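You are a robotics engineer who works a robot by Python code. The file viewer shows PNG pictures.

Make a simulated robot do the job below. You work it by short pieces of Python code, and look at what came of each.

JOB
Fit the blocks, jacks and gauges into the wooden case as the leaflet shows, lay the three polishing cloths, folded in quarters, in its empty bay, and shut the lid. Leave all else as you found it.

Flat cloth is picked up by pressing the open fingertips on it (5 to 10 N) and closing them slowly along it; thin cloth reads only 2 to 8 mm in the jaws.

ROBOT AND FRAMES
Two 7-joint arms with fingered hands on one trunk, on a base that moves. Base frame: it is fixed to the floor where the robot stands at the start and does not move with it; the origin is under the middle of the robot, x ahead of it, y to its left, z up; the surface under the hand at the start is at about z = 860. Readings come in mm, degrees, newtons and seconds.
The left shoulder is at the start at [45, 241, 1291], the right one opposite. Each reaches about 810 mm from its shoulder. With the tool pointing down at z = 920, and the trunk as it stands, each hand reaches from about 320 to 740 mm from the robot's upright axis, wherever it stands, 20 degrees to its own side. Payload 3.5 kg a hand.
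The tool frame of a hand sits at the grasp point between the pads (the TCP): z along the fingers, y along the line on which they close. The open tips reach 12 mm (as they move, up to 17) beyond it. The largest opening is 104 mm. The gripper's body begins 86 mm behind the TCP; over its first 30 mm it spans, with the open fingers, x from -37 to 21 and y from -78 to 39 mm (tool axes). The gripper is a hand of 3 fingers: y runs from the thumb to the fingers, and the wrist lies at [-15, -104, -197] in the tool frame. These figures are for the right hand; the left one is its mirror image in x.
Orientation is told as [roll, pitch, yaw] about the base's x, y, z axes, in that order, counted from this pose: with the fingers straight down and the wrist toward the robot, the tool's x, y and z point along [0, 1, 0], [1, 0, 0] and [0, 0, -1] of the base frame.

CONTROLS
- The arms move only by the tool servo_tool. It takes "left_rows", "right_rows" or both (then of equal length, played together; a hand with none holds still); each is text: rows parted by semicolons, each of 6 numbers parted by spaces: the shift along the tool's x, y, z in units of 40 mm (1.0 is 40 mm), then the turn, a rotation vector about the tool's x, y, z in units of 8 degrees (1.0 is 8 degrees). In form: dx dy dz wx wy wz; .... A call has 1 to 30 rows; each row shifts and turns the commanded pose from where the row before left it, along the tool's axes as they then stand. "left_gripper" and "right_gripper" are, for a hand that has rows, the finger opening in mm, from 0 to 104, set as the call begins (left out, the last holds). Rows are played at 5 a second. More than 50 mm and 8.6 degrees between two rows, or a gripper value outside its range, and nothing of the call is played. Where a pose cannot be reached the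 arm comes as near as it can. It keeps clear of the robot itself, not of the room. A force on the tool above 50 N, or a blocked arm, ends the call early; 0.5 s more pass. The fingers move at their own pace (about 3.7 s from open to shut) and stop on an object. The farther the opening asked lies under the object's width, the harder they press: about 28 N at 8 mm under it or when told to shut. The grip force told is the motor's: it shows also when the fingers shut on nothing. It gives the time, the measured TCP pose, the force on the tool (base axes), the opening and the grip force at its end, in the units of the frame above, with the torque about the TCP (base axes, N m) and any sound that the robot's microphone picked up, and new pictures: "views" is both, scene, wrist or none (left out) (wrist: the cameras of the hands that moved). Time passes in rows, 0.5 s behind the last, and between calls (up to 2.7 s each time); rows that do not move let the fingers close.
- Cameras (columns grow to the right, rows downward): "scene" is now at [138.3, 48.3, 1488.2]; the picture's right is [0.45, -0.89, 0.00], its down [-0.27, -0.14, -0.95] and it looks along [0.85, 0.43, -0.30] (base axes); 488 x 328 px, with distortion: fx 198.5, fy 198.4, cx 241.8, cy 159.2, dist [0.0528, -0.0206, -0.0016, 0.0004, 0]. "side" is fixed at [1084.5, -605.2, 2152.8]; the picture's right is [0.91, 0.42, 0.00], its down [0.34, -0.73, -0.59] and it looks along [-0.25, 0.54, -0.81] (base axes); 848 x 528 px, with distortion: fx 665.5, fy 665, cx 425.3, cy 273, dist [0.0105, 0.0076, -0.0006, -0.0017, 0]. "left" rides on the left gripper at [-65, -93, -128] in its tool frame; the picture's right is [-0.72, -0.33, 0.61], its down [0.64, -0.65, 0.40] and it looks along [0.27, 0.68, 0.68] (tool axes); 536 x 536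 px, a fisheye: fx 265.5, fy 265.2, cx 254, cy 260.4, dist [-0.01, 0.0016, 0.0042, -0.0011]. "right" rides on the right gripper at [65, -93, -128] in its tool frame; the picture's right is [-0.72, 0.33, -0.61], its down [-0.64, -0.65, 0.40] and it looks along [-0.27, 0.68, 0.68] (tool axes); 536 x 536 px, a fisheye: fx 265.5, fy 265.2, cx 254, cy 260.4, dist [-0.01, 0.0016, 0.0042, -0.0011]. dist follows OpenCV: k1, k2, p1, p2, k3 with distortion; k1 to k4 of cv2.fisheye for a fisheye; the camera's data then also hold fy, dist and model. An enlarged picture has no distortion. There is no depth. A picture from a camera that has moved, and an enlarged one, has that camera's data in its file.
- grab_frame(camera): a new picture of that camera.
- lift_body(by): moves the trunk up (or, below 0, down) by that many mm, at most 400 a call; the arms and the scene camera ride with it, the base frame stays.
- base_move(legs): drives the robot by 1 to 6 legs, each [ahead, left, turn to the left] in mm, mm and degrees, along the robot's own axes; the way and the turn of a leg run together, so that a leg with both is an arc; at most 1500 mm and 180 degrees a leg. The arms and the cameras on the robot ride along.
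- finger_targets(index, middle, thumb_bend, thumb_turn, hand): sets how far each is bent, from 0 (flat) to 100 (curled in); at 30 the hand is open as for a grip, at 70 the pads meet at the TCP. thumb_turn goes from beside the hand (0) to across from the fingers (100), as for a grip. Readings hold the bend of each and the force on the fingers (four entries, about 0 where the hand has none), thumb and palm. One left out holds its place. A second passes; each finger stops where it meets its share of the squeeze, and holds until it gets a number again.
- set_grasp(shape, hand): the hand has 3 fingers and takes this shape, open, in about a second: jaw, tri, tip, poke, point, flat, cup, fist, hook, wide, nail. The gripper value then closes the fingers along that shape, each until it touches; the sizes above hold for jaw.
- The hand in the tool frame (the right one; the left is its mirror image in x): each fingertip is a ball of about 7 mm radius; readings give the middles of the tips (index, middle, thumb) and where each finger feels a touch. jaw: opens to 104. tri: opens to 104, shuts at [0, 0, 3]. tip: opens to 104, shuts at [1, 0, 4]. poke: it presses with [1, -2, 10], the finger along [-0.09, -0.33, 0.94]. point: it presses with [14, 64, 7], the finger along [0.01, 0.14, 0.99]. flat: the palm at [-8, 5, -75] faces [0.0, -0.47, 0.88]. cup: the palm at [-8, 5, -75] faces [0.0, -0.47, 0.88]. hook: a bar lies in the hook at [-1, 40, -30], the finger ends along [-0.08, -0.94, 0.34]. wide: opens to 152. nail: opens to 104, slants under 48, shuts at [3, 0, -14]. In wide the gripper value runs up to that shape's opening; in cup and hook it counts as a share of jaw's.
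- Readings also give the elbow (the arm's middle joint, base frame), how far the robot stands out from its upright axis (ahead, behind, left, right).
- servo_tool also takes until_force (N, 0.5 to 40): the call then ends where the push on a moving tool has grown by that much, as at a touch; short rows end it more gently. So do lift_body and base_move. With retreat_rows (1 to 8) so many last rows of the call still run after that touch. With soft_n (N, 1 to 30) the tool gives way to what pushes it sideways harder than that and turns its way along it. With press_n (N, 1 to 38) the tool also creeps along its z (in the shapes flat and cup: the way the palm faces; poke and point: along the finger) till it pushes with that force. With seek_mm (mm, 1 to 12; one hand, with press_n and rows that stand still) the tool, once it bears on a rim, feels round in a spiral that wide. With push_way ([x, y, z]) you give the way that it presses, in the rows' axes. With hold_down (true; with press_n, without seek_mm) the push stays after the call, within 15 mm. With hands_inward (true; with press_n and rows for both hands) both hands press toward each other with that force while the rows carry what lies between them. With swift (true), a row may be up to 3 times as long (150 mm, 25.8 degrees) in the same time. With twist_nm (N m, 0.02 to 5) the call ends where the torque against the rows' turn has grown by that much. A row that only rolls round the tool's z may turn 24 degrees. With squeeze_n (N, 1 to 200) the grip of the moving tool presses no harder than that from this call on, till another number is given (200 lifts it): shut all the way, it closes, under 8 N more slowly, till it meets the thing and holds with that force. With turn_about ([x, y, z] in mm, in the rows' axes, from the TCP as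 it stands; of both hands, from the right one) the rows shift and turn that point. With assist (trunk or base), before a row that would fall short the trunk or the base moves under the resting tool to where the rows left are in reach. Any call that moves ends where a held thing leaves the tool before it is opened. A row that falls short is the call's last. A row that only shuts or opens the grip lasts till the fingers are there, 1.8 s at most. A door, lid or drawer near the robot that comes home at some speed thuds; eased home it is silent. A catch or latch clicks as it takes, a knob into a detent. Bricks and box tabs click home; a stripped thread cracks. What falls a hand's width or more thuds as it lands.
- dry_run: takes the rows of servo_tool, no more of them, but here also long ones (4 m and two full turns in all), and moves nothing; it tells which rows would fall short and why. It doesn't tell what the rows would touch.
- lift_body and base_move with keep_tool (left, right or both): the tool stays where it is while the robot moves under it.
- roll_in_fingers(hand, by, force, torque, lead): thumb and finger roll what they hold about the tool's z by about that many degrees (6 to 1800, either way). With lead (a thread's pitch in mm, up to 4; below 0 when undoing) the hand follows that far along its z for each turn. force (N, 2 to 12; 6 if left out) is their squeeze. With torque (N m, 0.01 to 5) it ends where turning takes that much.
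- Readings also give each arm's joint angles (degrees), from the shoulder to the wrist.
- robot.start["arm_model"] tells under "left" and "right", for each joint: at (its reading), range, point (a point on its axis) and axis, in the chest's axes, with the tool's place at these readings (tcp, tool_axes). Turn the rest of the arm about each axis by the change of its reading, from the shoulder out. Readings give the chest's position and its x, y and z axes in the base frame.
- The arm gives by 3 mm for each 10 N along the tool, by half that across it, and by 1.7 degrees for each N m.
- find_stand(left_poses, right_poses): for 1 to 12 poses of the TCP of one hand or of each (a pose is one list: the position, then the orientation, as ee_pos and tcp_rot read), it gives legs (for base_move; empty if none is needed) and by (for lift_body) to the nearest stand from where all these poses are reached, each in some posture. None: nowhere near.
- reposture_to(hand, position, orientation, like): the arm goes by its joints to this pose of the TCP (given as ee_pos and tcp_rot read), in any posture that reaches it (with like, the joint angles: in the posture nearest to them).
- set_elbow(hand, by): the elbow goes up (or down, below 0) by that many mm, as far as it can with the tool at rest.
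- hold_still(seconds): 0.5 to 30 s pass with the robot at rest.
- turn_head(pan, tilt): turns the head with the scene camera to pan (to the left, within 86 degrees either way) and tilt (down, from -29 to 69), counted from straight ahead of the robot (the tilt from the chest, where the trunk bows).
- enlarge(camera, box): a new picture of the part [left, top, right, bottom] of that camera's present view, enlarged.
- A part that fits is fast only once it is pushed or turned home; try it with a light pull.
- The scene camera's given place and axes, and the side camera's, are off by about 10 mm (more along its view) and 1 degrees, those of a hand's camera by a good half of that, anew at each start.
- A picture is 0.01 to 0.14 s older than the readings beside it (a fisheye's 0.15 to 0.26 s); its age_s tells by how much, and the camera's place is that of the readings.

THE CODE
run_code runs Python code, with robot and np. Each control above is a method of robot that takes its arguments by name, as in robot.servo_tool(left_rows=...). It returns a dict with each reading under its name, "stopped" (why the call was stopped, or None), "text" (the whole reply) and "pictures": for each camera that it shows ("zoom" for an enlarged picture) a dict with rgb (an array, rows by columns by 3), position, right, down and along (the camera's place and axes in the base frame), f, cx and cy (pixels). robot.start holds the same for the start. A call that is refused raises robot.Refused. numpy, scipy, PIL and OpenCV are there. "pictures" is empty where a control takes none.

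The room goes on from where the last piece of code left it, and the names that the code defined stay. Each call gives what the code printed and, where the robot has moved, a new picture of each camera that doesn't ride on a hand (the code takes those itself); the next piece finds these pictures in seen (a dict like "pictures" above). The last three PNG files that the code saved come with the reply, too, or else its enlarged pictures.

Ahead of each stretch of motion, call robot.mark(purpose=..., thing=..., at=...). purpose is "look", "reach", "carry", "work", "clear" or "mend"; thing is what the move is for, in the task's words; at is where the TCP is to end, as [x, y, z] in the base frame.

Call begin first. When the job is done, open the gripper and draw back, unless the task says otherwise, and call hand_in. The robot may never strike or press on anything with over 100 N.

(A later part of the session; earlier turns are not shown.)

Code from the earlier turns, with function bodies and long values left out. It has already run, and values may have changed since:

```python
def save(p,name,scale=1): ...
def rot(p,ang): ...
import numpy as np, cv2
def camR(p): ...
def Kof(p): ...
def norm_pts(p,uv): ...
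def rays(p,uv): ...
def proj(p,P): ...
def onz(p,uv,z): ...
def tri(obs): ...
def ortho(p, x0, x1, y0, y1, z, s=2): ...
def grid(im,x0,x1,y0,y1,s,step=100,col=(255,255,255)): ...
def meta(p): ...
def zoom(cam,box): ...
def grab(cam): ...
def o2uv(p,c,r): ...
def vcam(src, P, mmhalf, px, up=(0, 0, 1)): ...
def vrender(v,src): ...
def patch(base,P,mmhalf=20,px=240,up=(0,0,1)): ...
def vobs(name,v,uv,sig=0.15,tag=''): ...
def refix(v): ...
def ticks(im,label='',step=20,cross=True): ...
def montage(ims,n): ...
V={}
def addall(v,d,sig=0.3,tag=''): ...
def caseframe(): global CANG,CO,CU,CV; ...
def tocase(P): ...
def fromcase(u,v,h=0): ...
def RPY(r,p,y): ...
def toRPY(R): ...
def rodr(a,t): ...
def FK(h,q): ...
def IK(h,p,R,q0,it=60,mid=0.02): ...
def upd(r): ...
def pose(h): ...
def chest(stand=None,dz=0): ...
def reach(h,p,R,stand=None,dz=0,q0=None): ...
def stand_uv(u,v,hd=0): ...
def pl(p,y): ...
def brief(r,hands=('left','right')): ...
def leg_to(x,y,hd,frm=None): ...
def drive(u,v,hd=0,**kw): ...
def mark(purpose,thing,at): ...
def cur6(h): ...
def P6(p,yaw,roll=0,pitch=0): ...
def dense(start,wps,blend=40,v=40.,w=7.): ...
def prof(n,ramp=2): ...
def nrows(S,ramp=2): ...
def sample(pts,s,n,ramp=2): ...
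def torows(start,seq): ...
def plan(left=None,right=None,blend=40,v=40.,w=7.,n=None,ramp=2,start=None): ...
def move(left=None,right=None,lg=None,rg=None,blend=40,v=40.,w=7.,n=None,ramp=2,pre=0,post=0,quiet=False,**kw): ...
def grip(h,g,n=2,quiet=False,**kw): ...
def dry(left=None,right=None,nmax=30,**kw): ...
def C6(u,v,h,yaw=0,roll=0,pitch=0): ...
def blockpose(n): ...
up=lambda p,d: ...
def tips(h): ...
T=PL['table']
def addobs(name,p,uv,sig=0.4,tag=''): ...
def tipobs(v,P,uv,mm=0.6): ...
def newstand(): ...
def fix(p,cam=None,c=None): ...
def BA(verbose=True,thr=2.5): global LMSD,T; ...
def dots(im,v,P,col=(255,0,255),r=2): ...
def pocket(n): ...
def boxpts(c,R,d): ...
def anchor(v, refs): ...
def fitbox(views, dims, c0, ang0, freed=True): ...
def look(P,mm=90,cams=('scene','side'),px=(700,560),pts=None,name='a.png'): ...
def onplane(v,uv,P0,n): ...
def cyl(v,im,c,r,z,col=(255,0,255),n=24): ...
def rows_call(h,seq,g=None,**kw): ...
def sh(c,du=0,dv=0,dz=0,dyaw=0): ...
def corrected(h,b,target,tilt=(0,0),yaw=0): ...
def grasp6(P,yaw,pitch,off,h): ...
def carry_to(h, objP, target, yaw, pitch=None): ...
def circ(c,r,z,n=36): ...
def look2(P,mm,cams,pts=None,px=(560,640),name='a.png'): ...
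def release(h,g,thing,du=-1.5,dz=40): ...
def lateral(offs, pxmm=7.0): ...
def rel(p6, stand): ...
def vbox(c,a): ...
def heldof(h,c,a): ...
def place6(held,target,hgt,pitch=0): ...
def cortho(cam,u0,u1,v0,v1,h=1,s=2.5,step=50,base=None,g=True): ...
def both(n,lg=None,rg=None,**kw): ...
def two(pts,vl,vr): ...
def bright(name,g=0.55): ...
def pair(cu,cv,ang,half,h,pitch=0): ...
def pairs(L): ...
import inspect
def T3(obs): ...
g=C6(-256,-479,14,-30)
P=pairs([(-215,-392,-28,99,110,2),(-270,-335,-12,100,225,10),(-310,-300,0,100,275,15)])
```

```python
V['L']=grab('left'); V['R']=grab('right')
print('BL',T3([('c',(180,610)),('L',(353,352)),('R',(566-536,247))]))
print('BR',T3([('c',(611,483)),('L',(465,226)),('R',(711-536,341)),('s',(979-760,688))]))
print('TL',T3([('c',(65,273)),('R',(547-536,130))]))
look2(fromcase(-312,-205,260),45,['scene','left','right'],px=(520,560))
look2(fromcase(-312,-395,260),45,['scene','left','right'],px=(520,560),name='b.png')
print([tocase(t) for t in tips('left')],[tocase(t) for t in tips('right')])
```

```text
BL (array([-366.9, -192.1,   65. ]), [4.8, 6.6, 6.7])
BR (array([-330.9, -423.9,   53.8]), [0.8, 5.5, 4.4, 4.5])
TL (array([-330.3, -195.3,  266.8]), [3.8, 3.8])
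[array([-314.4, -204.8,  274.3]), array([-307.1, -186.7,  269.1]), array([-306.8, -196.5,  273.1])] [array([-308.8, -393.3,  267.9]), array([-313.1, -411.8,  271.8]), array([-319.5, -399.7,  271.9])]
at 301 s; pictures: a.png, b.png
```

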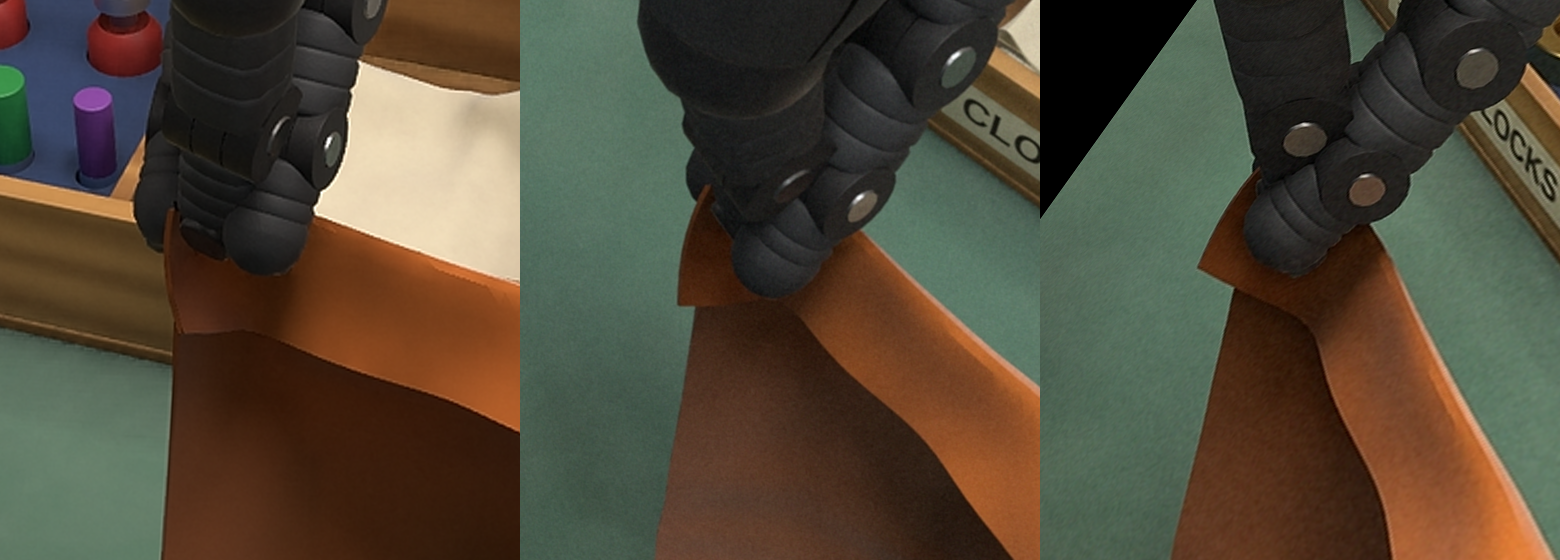

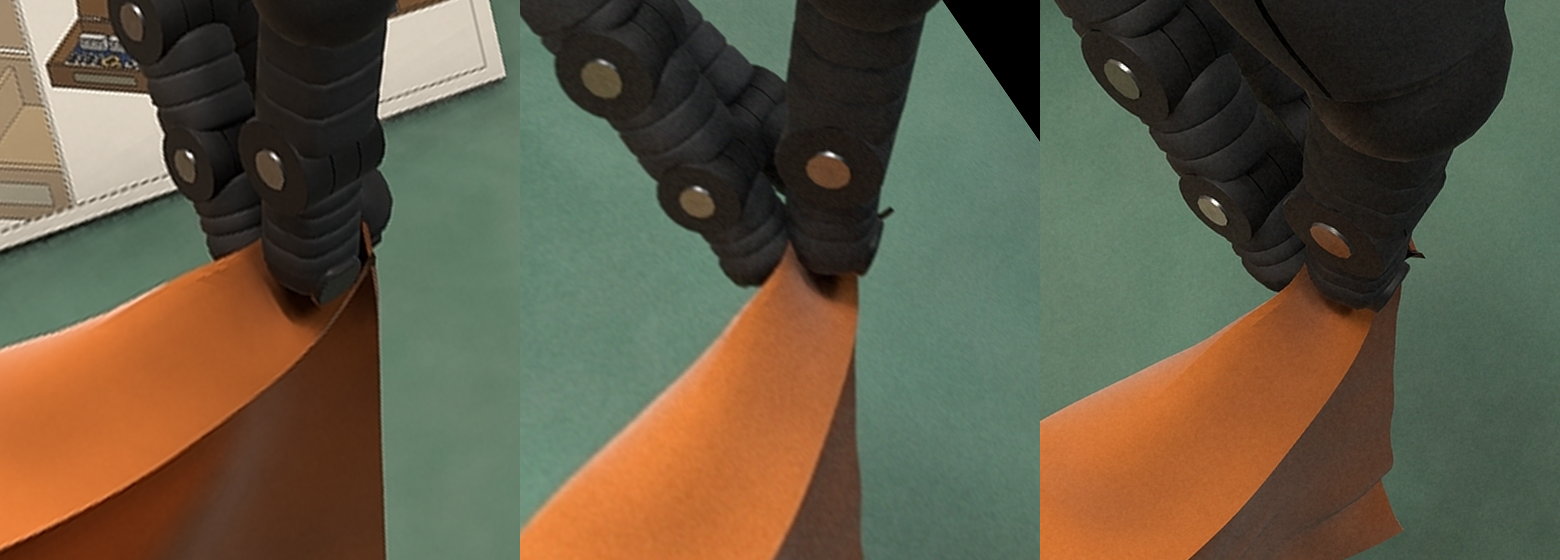

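```python
P=pairs([(-308,-299,0,101,236,15),(-262,-297,0,101,196,15),(-210,-295,0,101,145,15),(-178,-294,0,101,105,15)])
dry(**P,nmax=25)
mark('work','orange cloth',P['left'][-1][:3])
move(**P,v=17,blend=25)
look2(fromcase(-250,-295,30),170,['scene','side'],px=(760,760))
b=cortho('scene',-400,-130,-460,-130,h=1,s=2.2); a=cortho('side',-400,-130,-460,-130,h=1,s=2.2)
save(np.hstack([a,b]),'b.png')
```

```text
left waypoints at rows [4, 11, 19, 26]
right waypoints at rows [4, 11, 19, 26]
every row is in reach
left fingertips at the last pose, as now bent (base frame): [[634.0, 253.0, 965.0], [639.0, 273.0, 959.0], [640.0, 263.0, 964.0]]
right fingertips at the last pose, as now bent (base frame): [[669.0, 67.0, 961.0], [668.0, 48.0, 964.0], [660.0, 59.0, 964.0]]
rows 16 t=304.3 stopped=None base=[157.0, 81.8, 9.1]
 left pos [637.1, 259.3, 964.9] uvh [-177.9 -192.8  104. ] rot [0.4, 15.0, 9.0] F [0.1, 0.7, -0.1] T [-0.1, 0.0, -0.02] gap 0.0 grip 28.5 elbow [436.0, 501.0, 1201.0] q [99.0, 30.8, -94.4, 103.6, 68.9, -80.3, 74.9]
 right pos [668.6, 59.6, 965.1] uvh [-177.9 -394.9  104.2] rot [-0.1, 15.1, 9.0] F [0.7, 1.0, -0.2] T [-0.13, 0.11, 0.0] gap 0.0 grip 27.5 elbow [554.0, -234.0, 1195.0] q [97.5, 31.5, -92.5, 104.0, -111.8, 81.4, -105.2]
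  left joints allow a turn about the tool's z of: [140.0, -110.0]
  right joints allow a turn about the tool's z of: [120.0, -50.0]
at 304 s; pictures: scene, side, a.png, b.png
```

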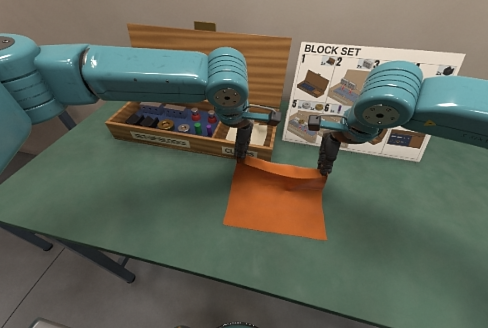

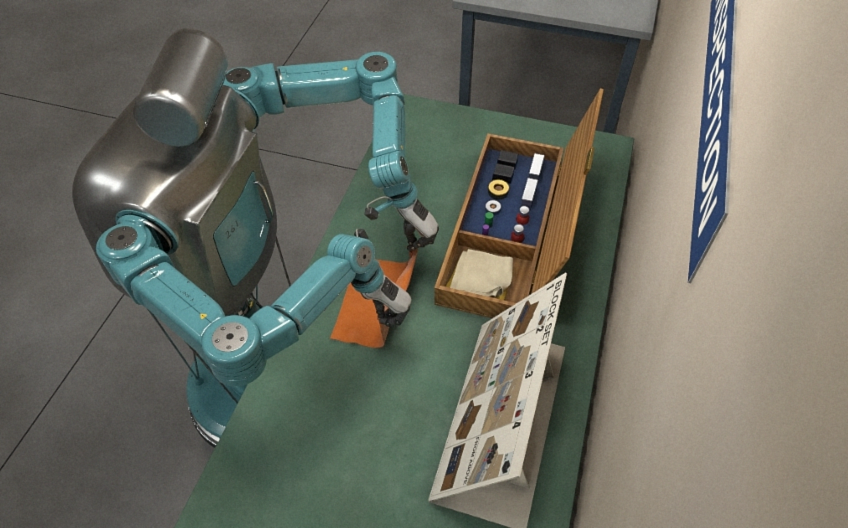

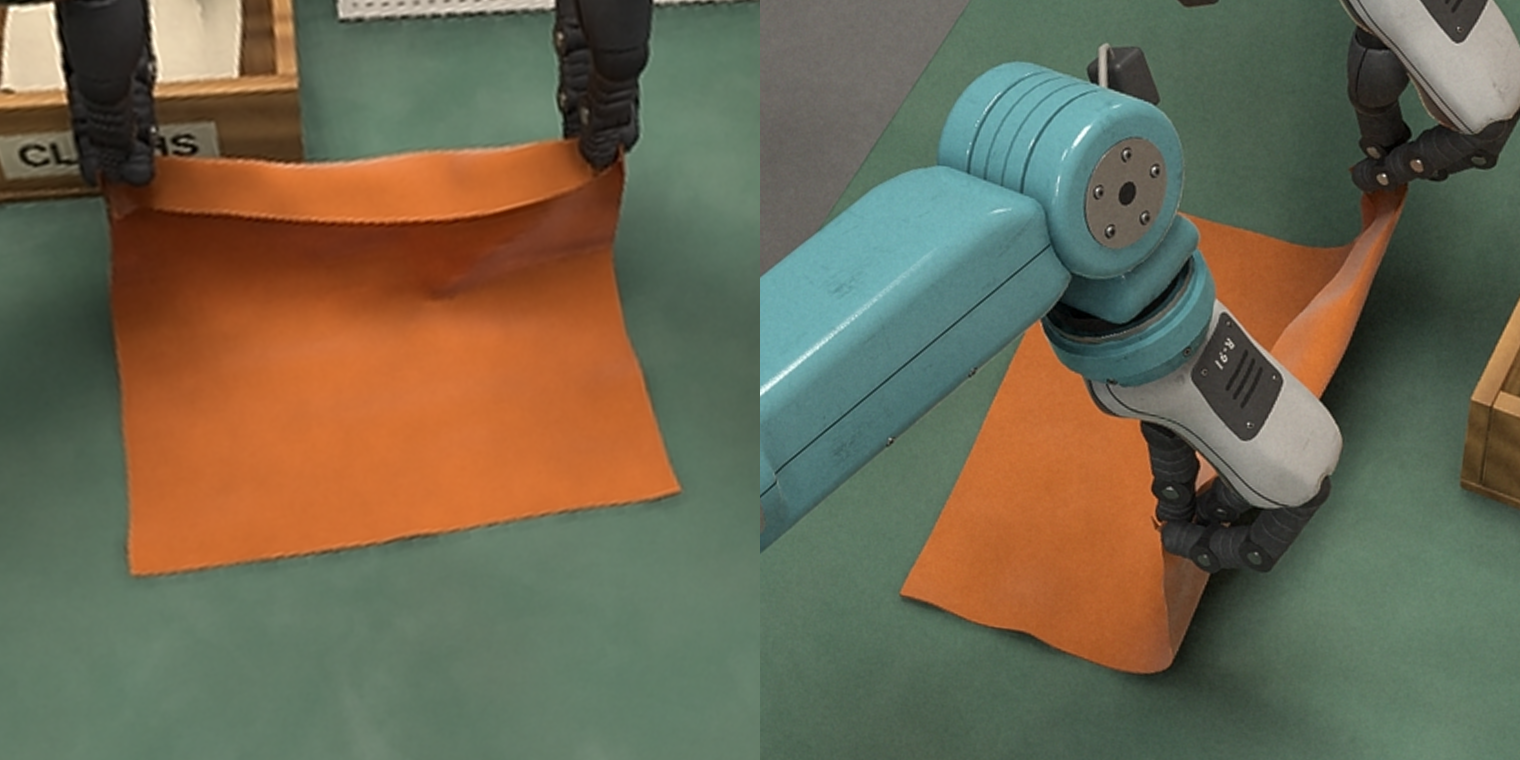

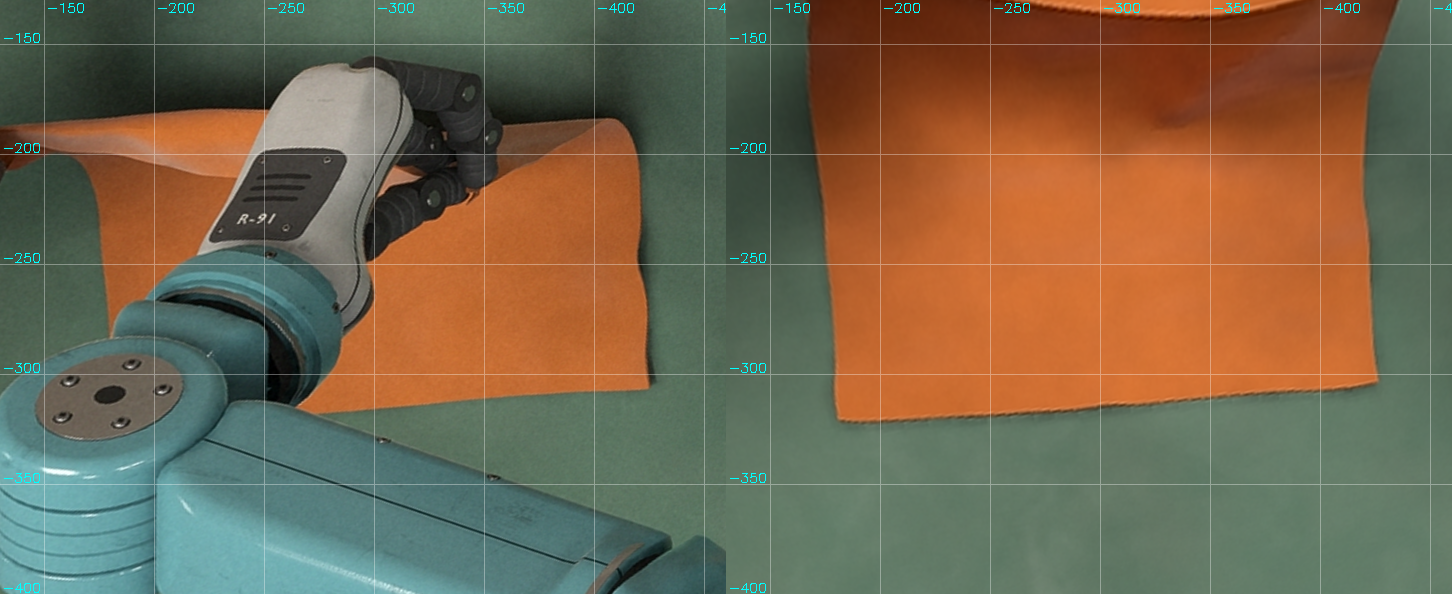

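```python
P=pairs([(-212,-296,1.5,102,96,16),(-258,-299,3,103,66,19),(-286,-300.5,3.5,103,38,20)])
dry(**P,nmax=25)
mark('work','orange cloth',P['left'][-1][:3])
move(**P,v=14,blend=25)
look2(fromcase(-260,-300,15),160,['scene','side'],px=(760,760))
look2(fromcase(-300,-195,15),55,['scene','left','right'],px=(520,520),name='b.png')
look2(fromcase(-290,-408,15),55,['scene','left','right'],px=(520,520),name='c.png')
```

```text
left waypoints at rows [7, 17, 24]
right waypoints at rows [6, 17, 24]
every row is in reach
left fingertips at the last pose, as now bent (base frame): [[522.0, 229.0, 899.0], [526.0, 249.0, 892.0], [527.0, 240.0, 897.0]]
right fingertips at the last pose, as now bent (base frame): [[569.0, 43.0, 894.0], [568.0, 25.0, 898.0], [561.0, 35.0, 899.0]]
rows 12 t=307.1 stopped=None base=[157.0, 81.8, 9.1]
 left pos [524.1, 236.4, 900.0] uvh [-293.1 -197.8   39.1] rot [0.0, 20.3, 12.4] F [0.4, 1.0, -0.1] T [-0.14, 0.02, -0.04] gap 0.0 grip 27.8 elbow [425.0, 513.0, 1163.0] q [91.7, 33.8, -99.1, 123.7, 62.2, -84.0, 96.3]
 right pos [569.3, 35.8, 898.8] uvh [-279.7 -403.    37.9] rot [0.1, 20.0, 12.5] F [0.8, 1.3, 0.3] T [-0.17, 0.14, 0.0] gap 0.0 grip 27.4 elbow [541.0, -263.0, 1158.0] q [90.2, 37.3, -97.4, 122.4, -118.5, 81.4, -94.7]
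  left joints allow a turn about the tool's z of: [230.0, -120.0]
  right joints allow a turn about the tool's z of: [300.0, -50.0]
at 307 s; pictures: scene, side, a.png, b.png, c.png
```

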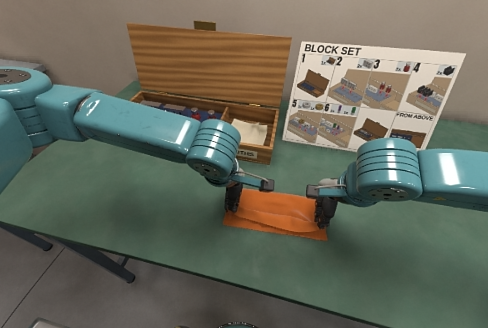

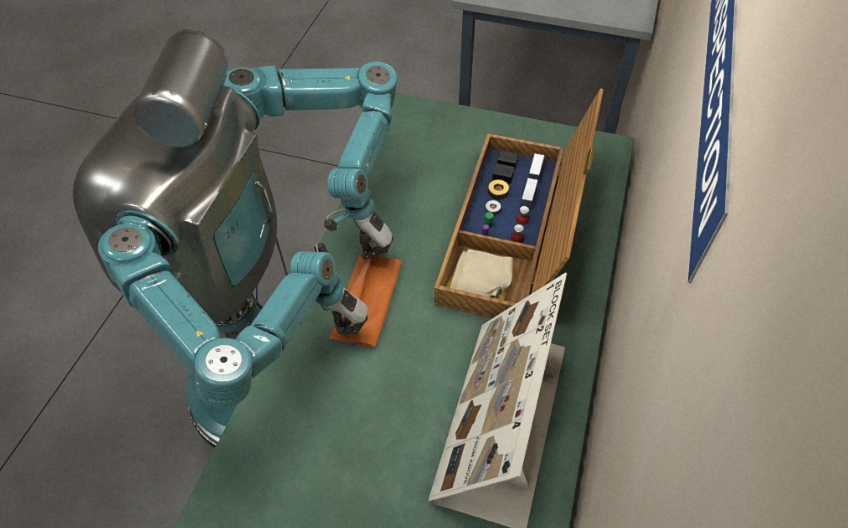

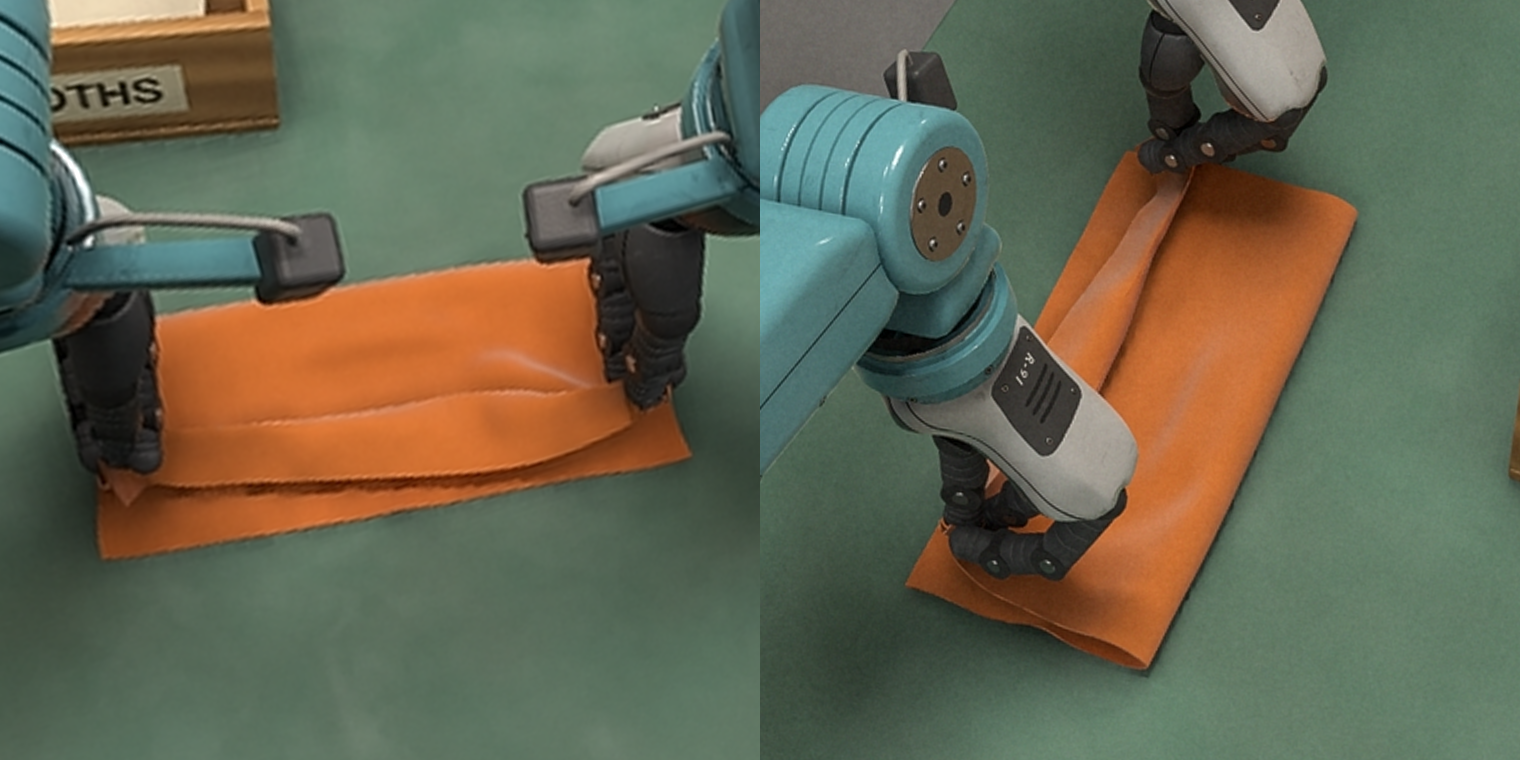

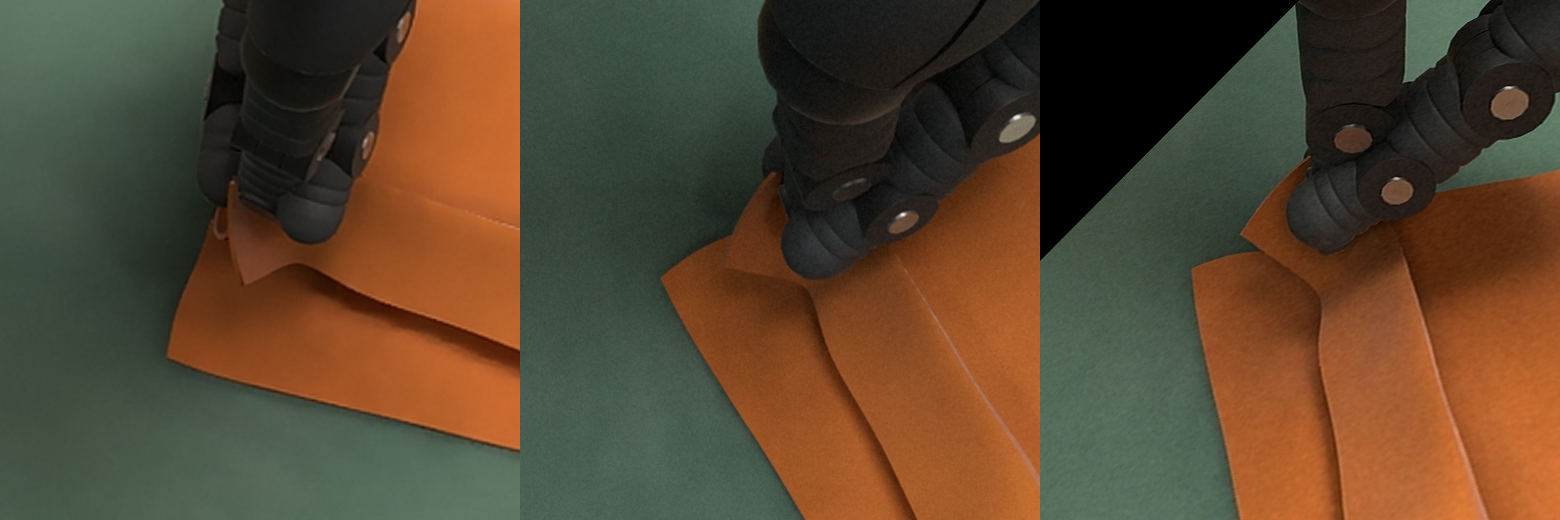

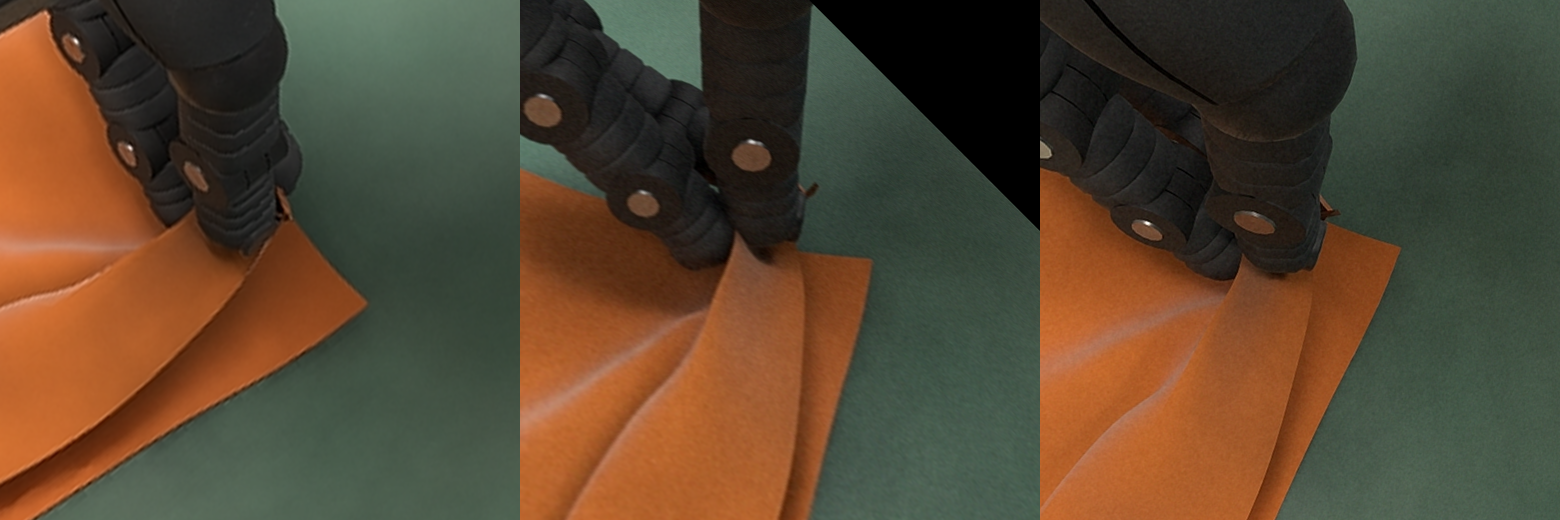

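```python
b=cortho('scene',-370,-150,-460,-140,h=2,s=2.3); a=cortho('side',-370,-150,-460,-140,h=3,s=2.3)
save(np.hstack([a,b]),'b.png')
look2(fromcase(-260,-300,15),160,['scene','side'],px=(760,760))
for uv in [(1357-760,212),(1148-760,668),(906-760,585),(1124-760,152)]:
    print(uv,np.round(tocase(onz(V['s'],np.array(uv,float),T+3)[0]),1))
for uv in [(103,559),(691,456),(165,315),(585,260)]:
    print(uv,np.round(tocase(onz(V['c'],np.array(uv,float),T+2)[0]),1))
```

```text
(597, 212) [-215.7 -170.3    3. ]
(388, 668) [-199.8 -419.4    3. ]
(146, 585) [-306.1 -426.1    3. ]
(364, 152) [-322.6 -183.6    3. ]
(103, 559) [-322.  -181.5    2. ]
(691, 456) [-304.5 -425.9    2. ]
(165, 315) [-208.2 -209.6    2. ]
(585, 260) [-200.5 -401.9    2. ]
at 307 s; pictures: b.png, a.png
```

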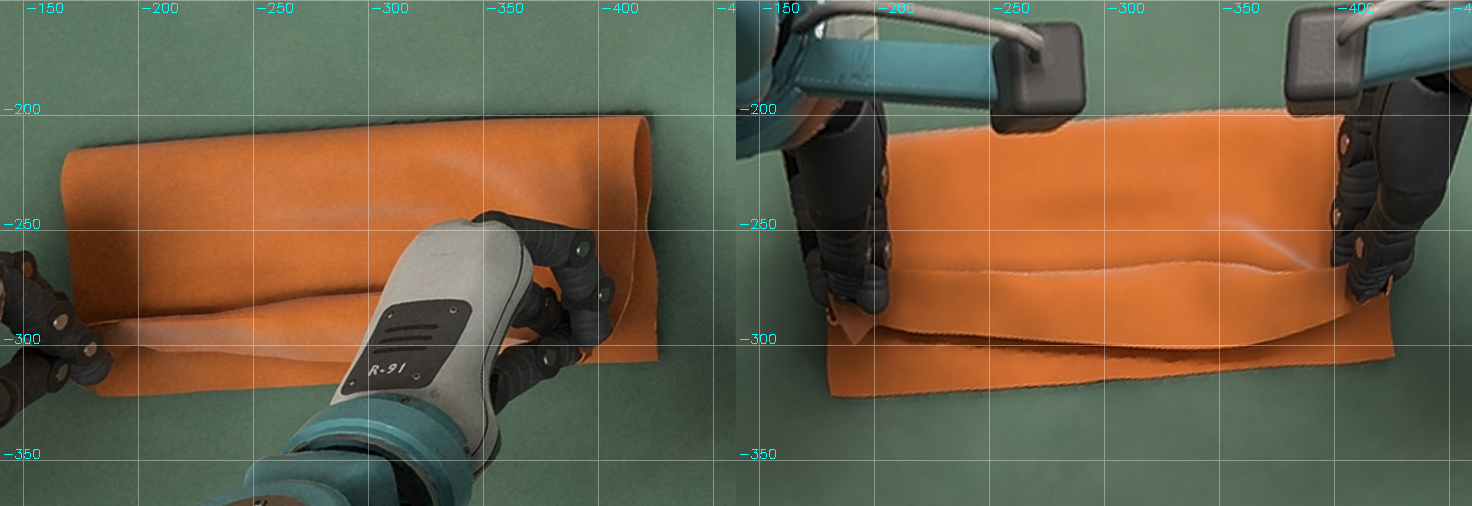

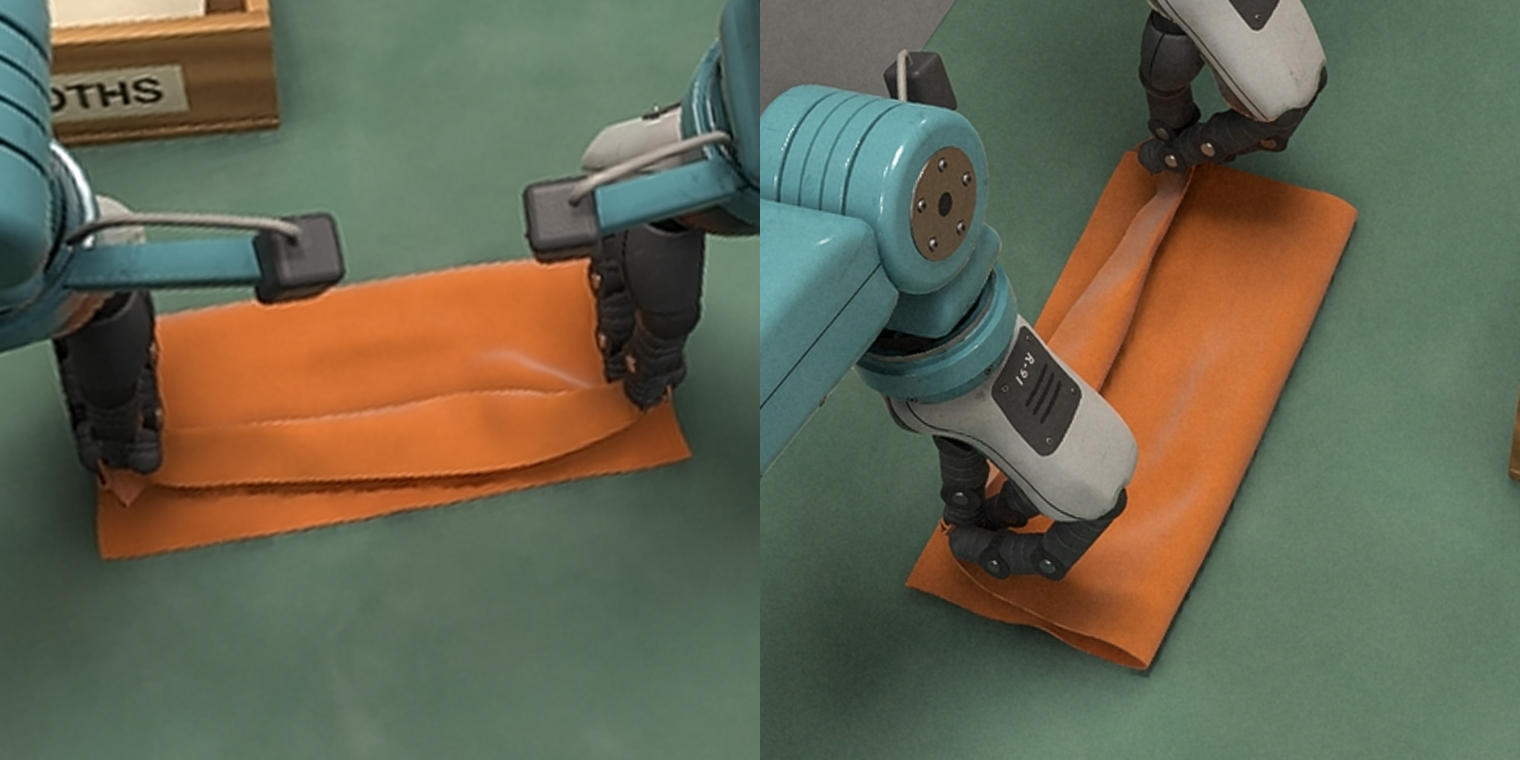

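```python
P1=pairs([(-245,-298,3.5,103,78,18),(-196,-295,3.5,103,112,16),(-184,-294,3.5,103,110,16)])
mark('mend','orange cloth',pair(-258,-299,3.5,103,38,20)[0][:3])
P=pairs([(-245,-298,3.5,103,78,18),(-190,-294.5,3.5,103,116,16),(-184,-294,3.5,103,104,16),(-222,-296.5,3.5,103,70,18),(-256,-298.5,3.5,103,38,20)])
move(**P,v=16,blend=8)
b=cortho('scene',-370,-150,-460,-140,h=2,s=2.3); a=cortho('side',-370,-150,-460,-140,h=3,s=2.3)
save(np.hstack([a,b]),'b.png')
look2(fromcase(-260,-300,15),160,['scene','side'],px=(760,760))
```

```text
rows 17 t=310.8 stopped=None base=[157.0, 81.8, 9.1]
 left pos [554.3, 243.1, 898.3] uvh [-262.3 -195.9   37.4] rot [-0.3, 19.7, 12.4] F [0.4, 1.8, 0.0] T [-0.24, 0.03, -0.06] gap 0.0 grip 27.9 elbow [426.0, 512.0, 1165.0] q [91.8, 33.4, -98.9, 117.5, 62.5, -81.3, 91.2]
 right pos [598.5, 42.7, 899.1] uvh [-249.8 -400.7   38.2] rot [0.2, 19.6, 12.6] F [1.0, 1.5, 0.2] T [-0.2, 0.18, 0.01] gap 0.0 grip 28.3 elbow [544.0, -255.0, 1162.0] q [90.7, 35.6, -97.2, 115.8, -117.3, 79.0, -99.3]
  left joints allow a turn about the tool's z of: [220.0, -130.0]
  right joints allow a turn about the tool's z of: [300.0, -50.0]
at 311 s; pictures: scene, side, b.png, a.png
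```

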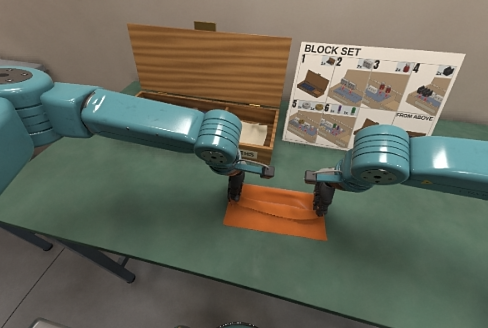

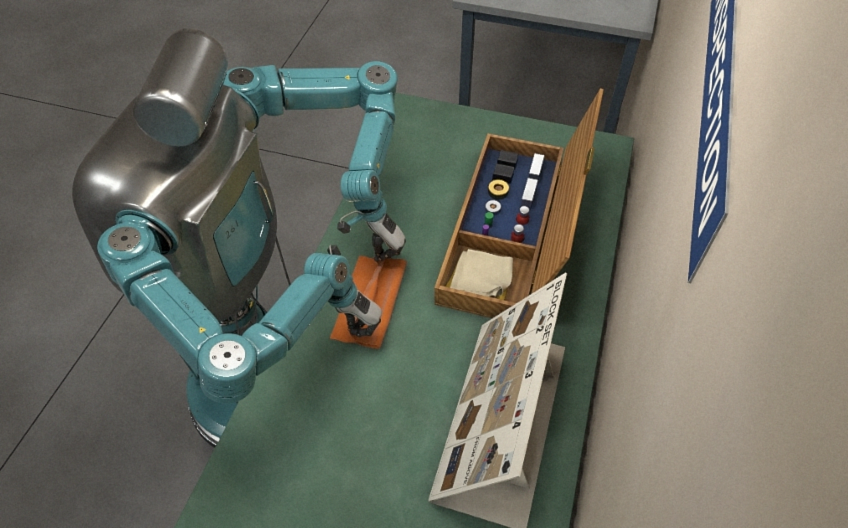

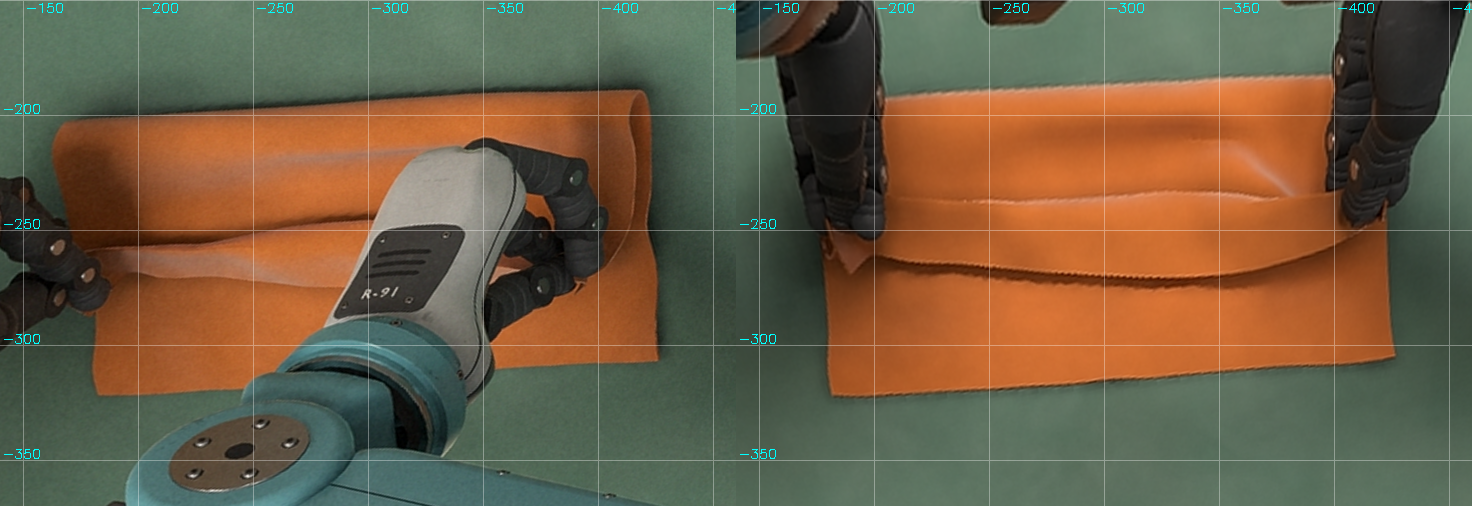

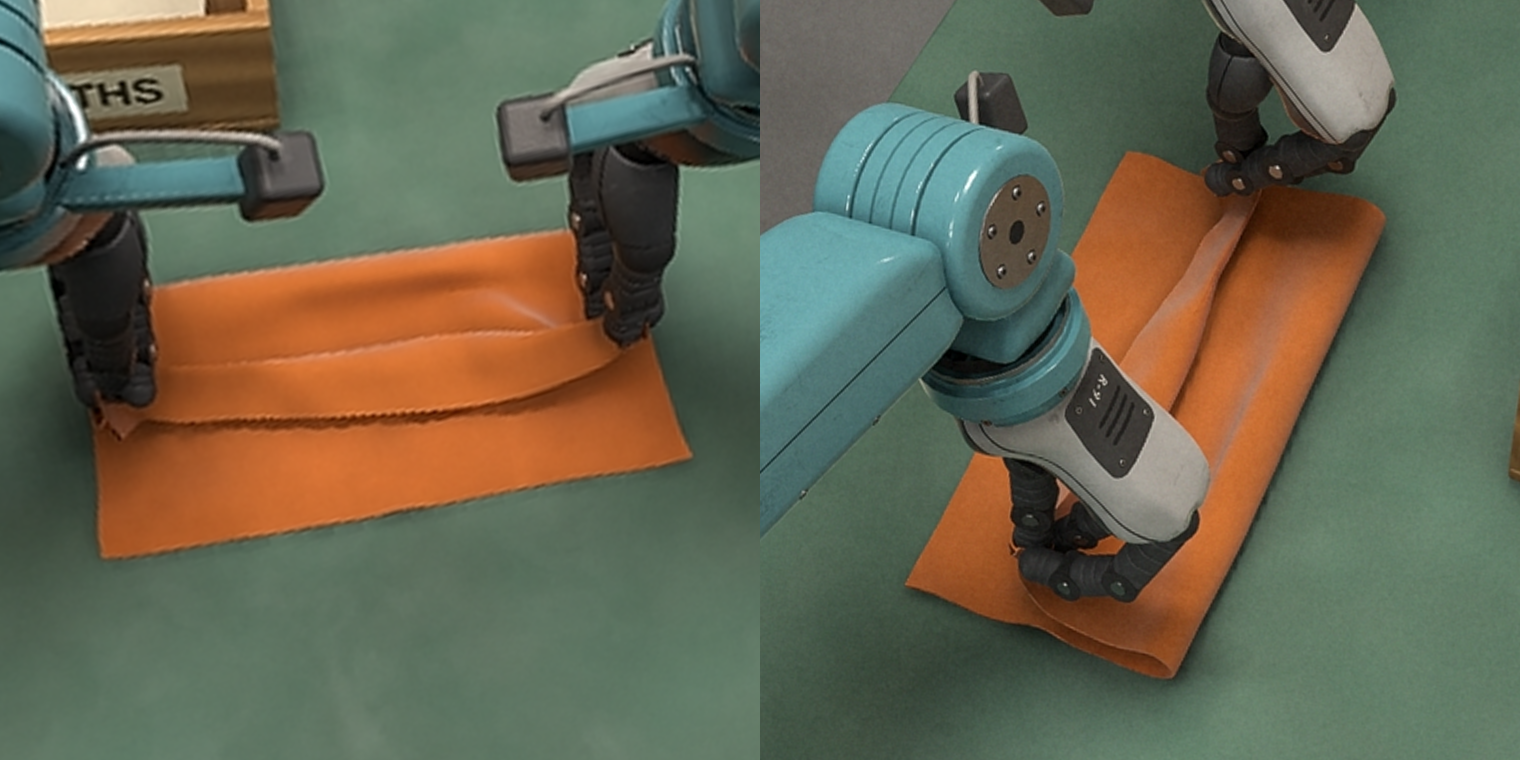

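```python
P=pairs([(-268,-299.2,3.5,103.5,27,15),(-278,-300,3.5,104,17,9)])
mark('work','orange cloth',P['left'][-1][:3])
move(**P,v=8,w=3,blend=5)
look2(fromcase(-260,-300,15),160,['scene','side'],px=(760,760))
b=cortho('scene',-370,-150,-460,-140,h=2,s=2.3); a=cortho('side',-370,-150,-460,-140,h=3,s=2.3)
save(np.hstack([a,b]),'b.png')
```

```text
rows 7 t=312.8 stopped=None base=[157.0, 81.8, 9.1]
 left pos [533.3, 238.7, 878.7] uvh [-283.7 -197.    17.8] rot [0.2, 9.2, 12.5] F [0.1, 0.8, 0.9] T [-0.13, -0.07, -0.07] gap 0.0 grip 28.5 elbow [425.0, 509.0, 1147.0] q [88.4, 32.8, -104.0, 127.8, 44.7, -86.4, 104.1]
 right pos [577.4, 35.8, 877.0] uvh [-271.7 -404.3   16.1] rot [-0.2, 9.4, 12.2] F [0.2, 0.8, 0.4] T [-0.1, 0.08, -0.03] gap 0.0 grip 28.4 elbow [536.0, -267.0, 1143.0] q [86.8, 37.8, -101.9, 127.1, -136.2, 81.3, -86.9]
  left joints allow a turn about the tool's z of: [60.0, -80.0]
  right joints allow a turn about the tool's z of: [290.0, -60.0]
at 313 s; pictures: scene, side, a.png, b.png
```

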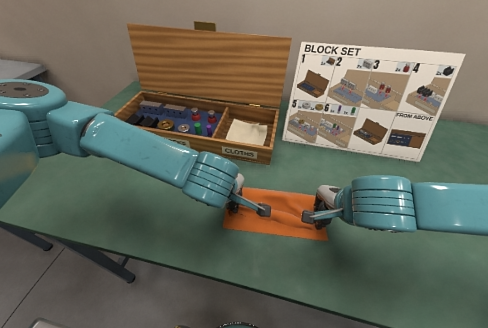

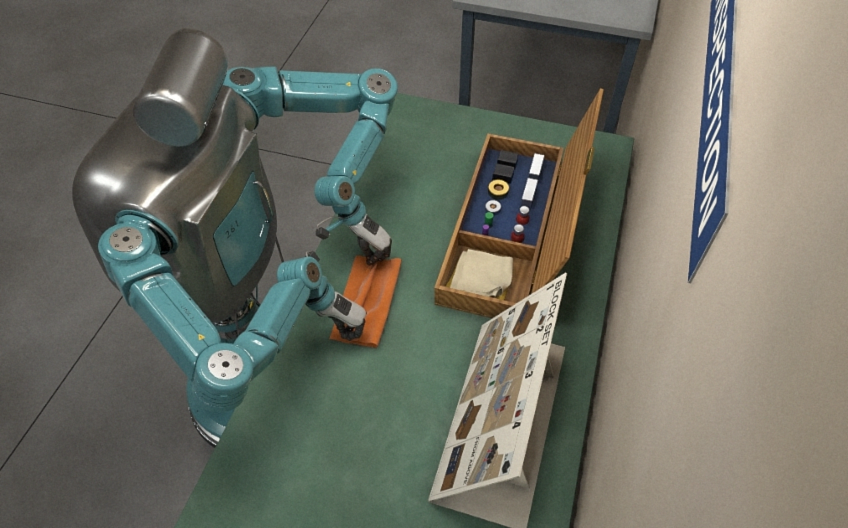

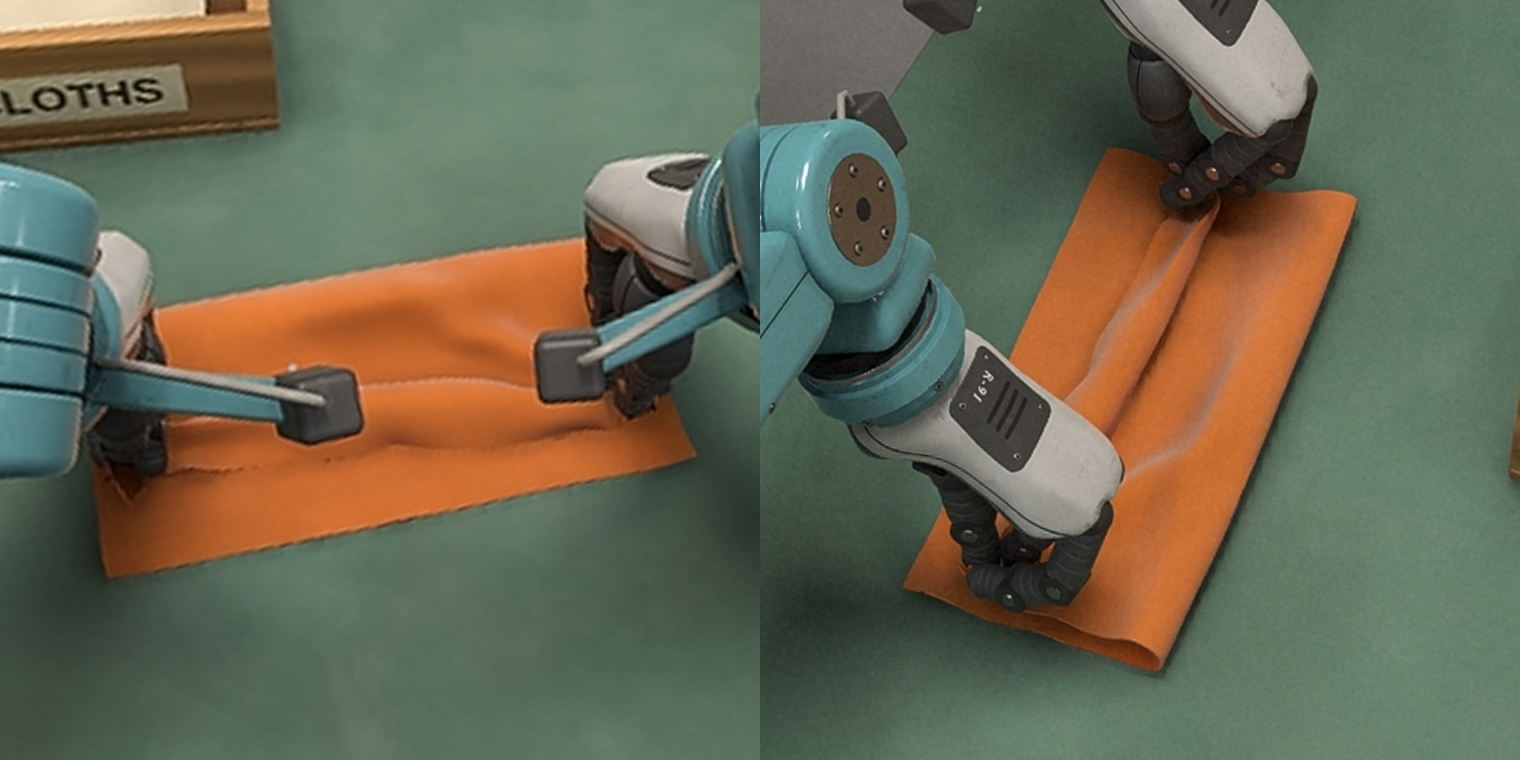

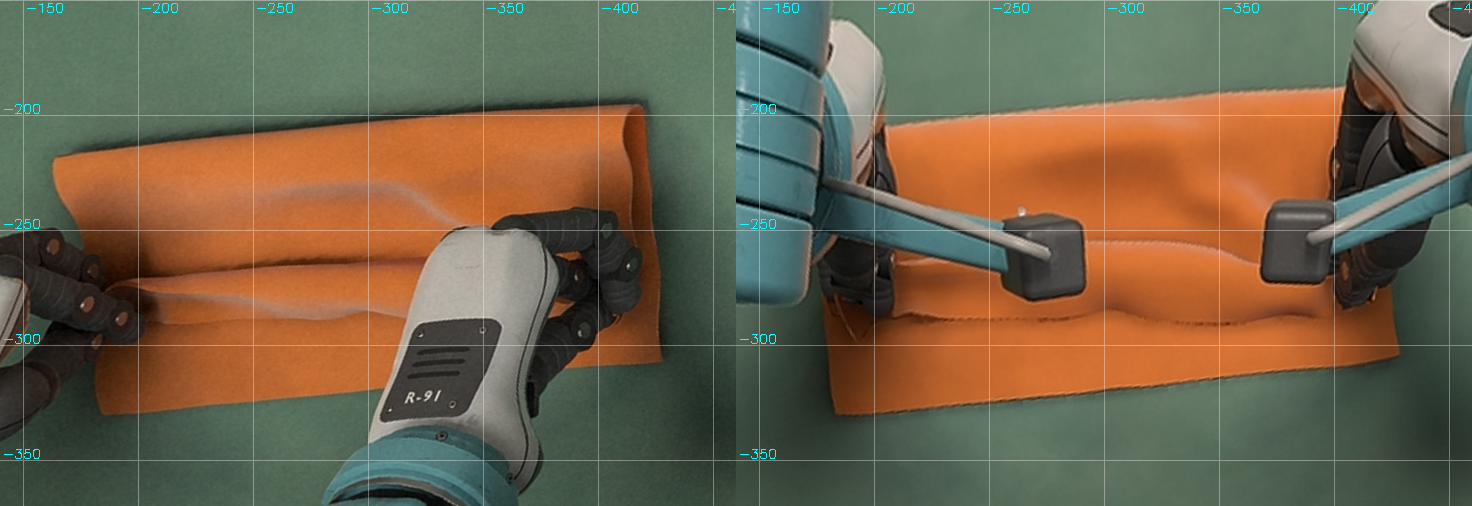

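```python
look2(fromcase(-285,-260,10),85,['left','right'],px=(760,700),name='a.png')
look2(fromcase(-270,-380,10),65,['left','right'],px=(760,700),name='b.png')
look2(fromcase(-250,-410,10),70,['side'],px=(900,800),name='c.png')
```

```text
at 313 s; pictures: a.png, b.png, c.png
```

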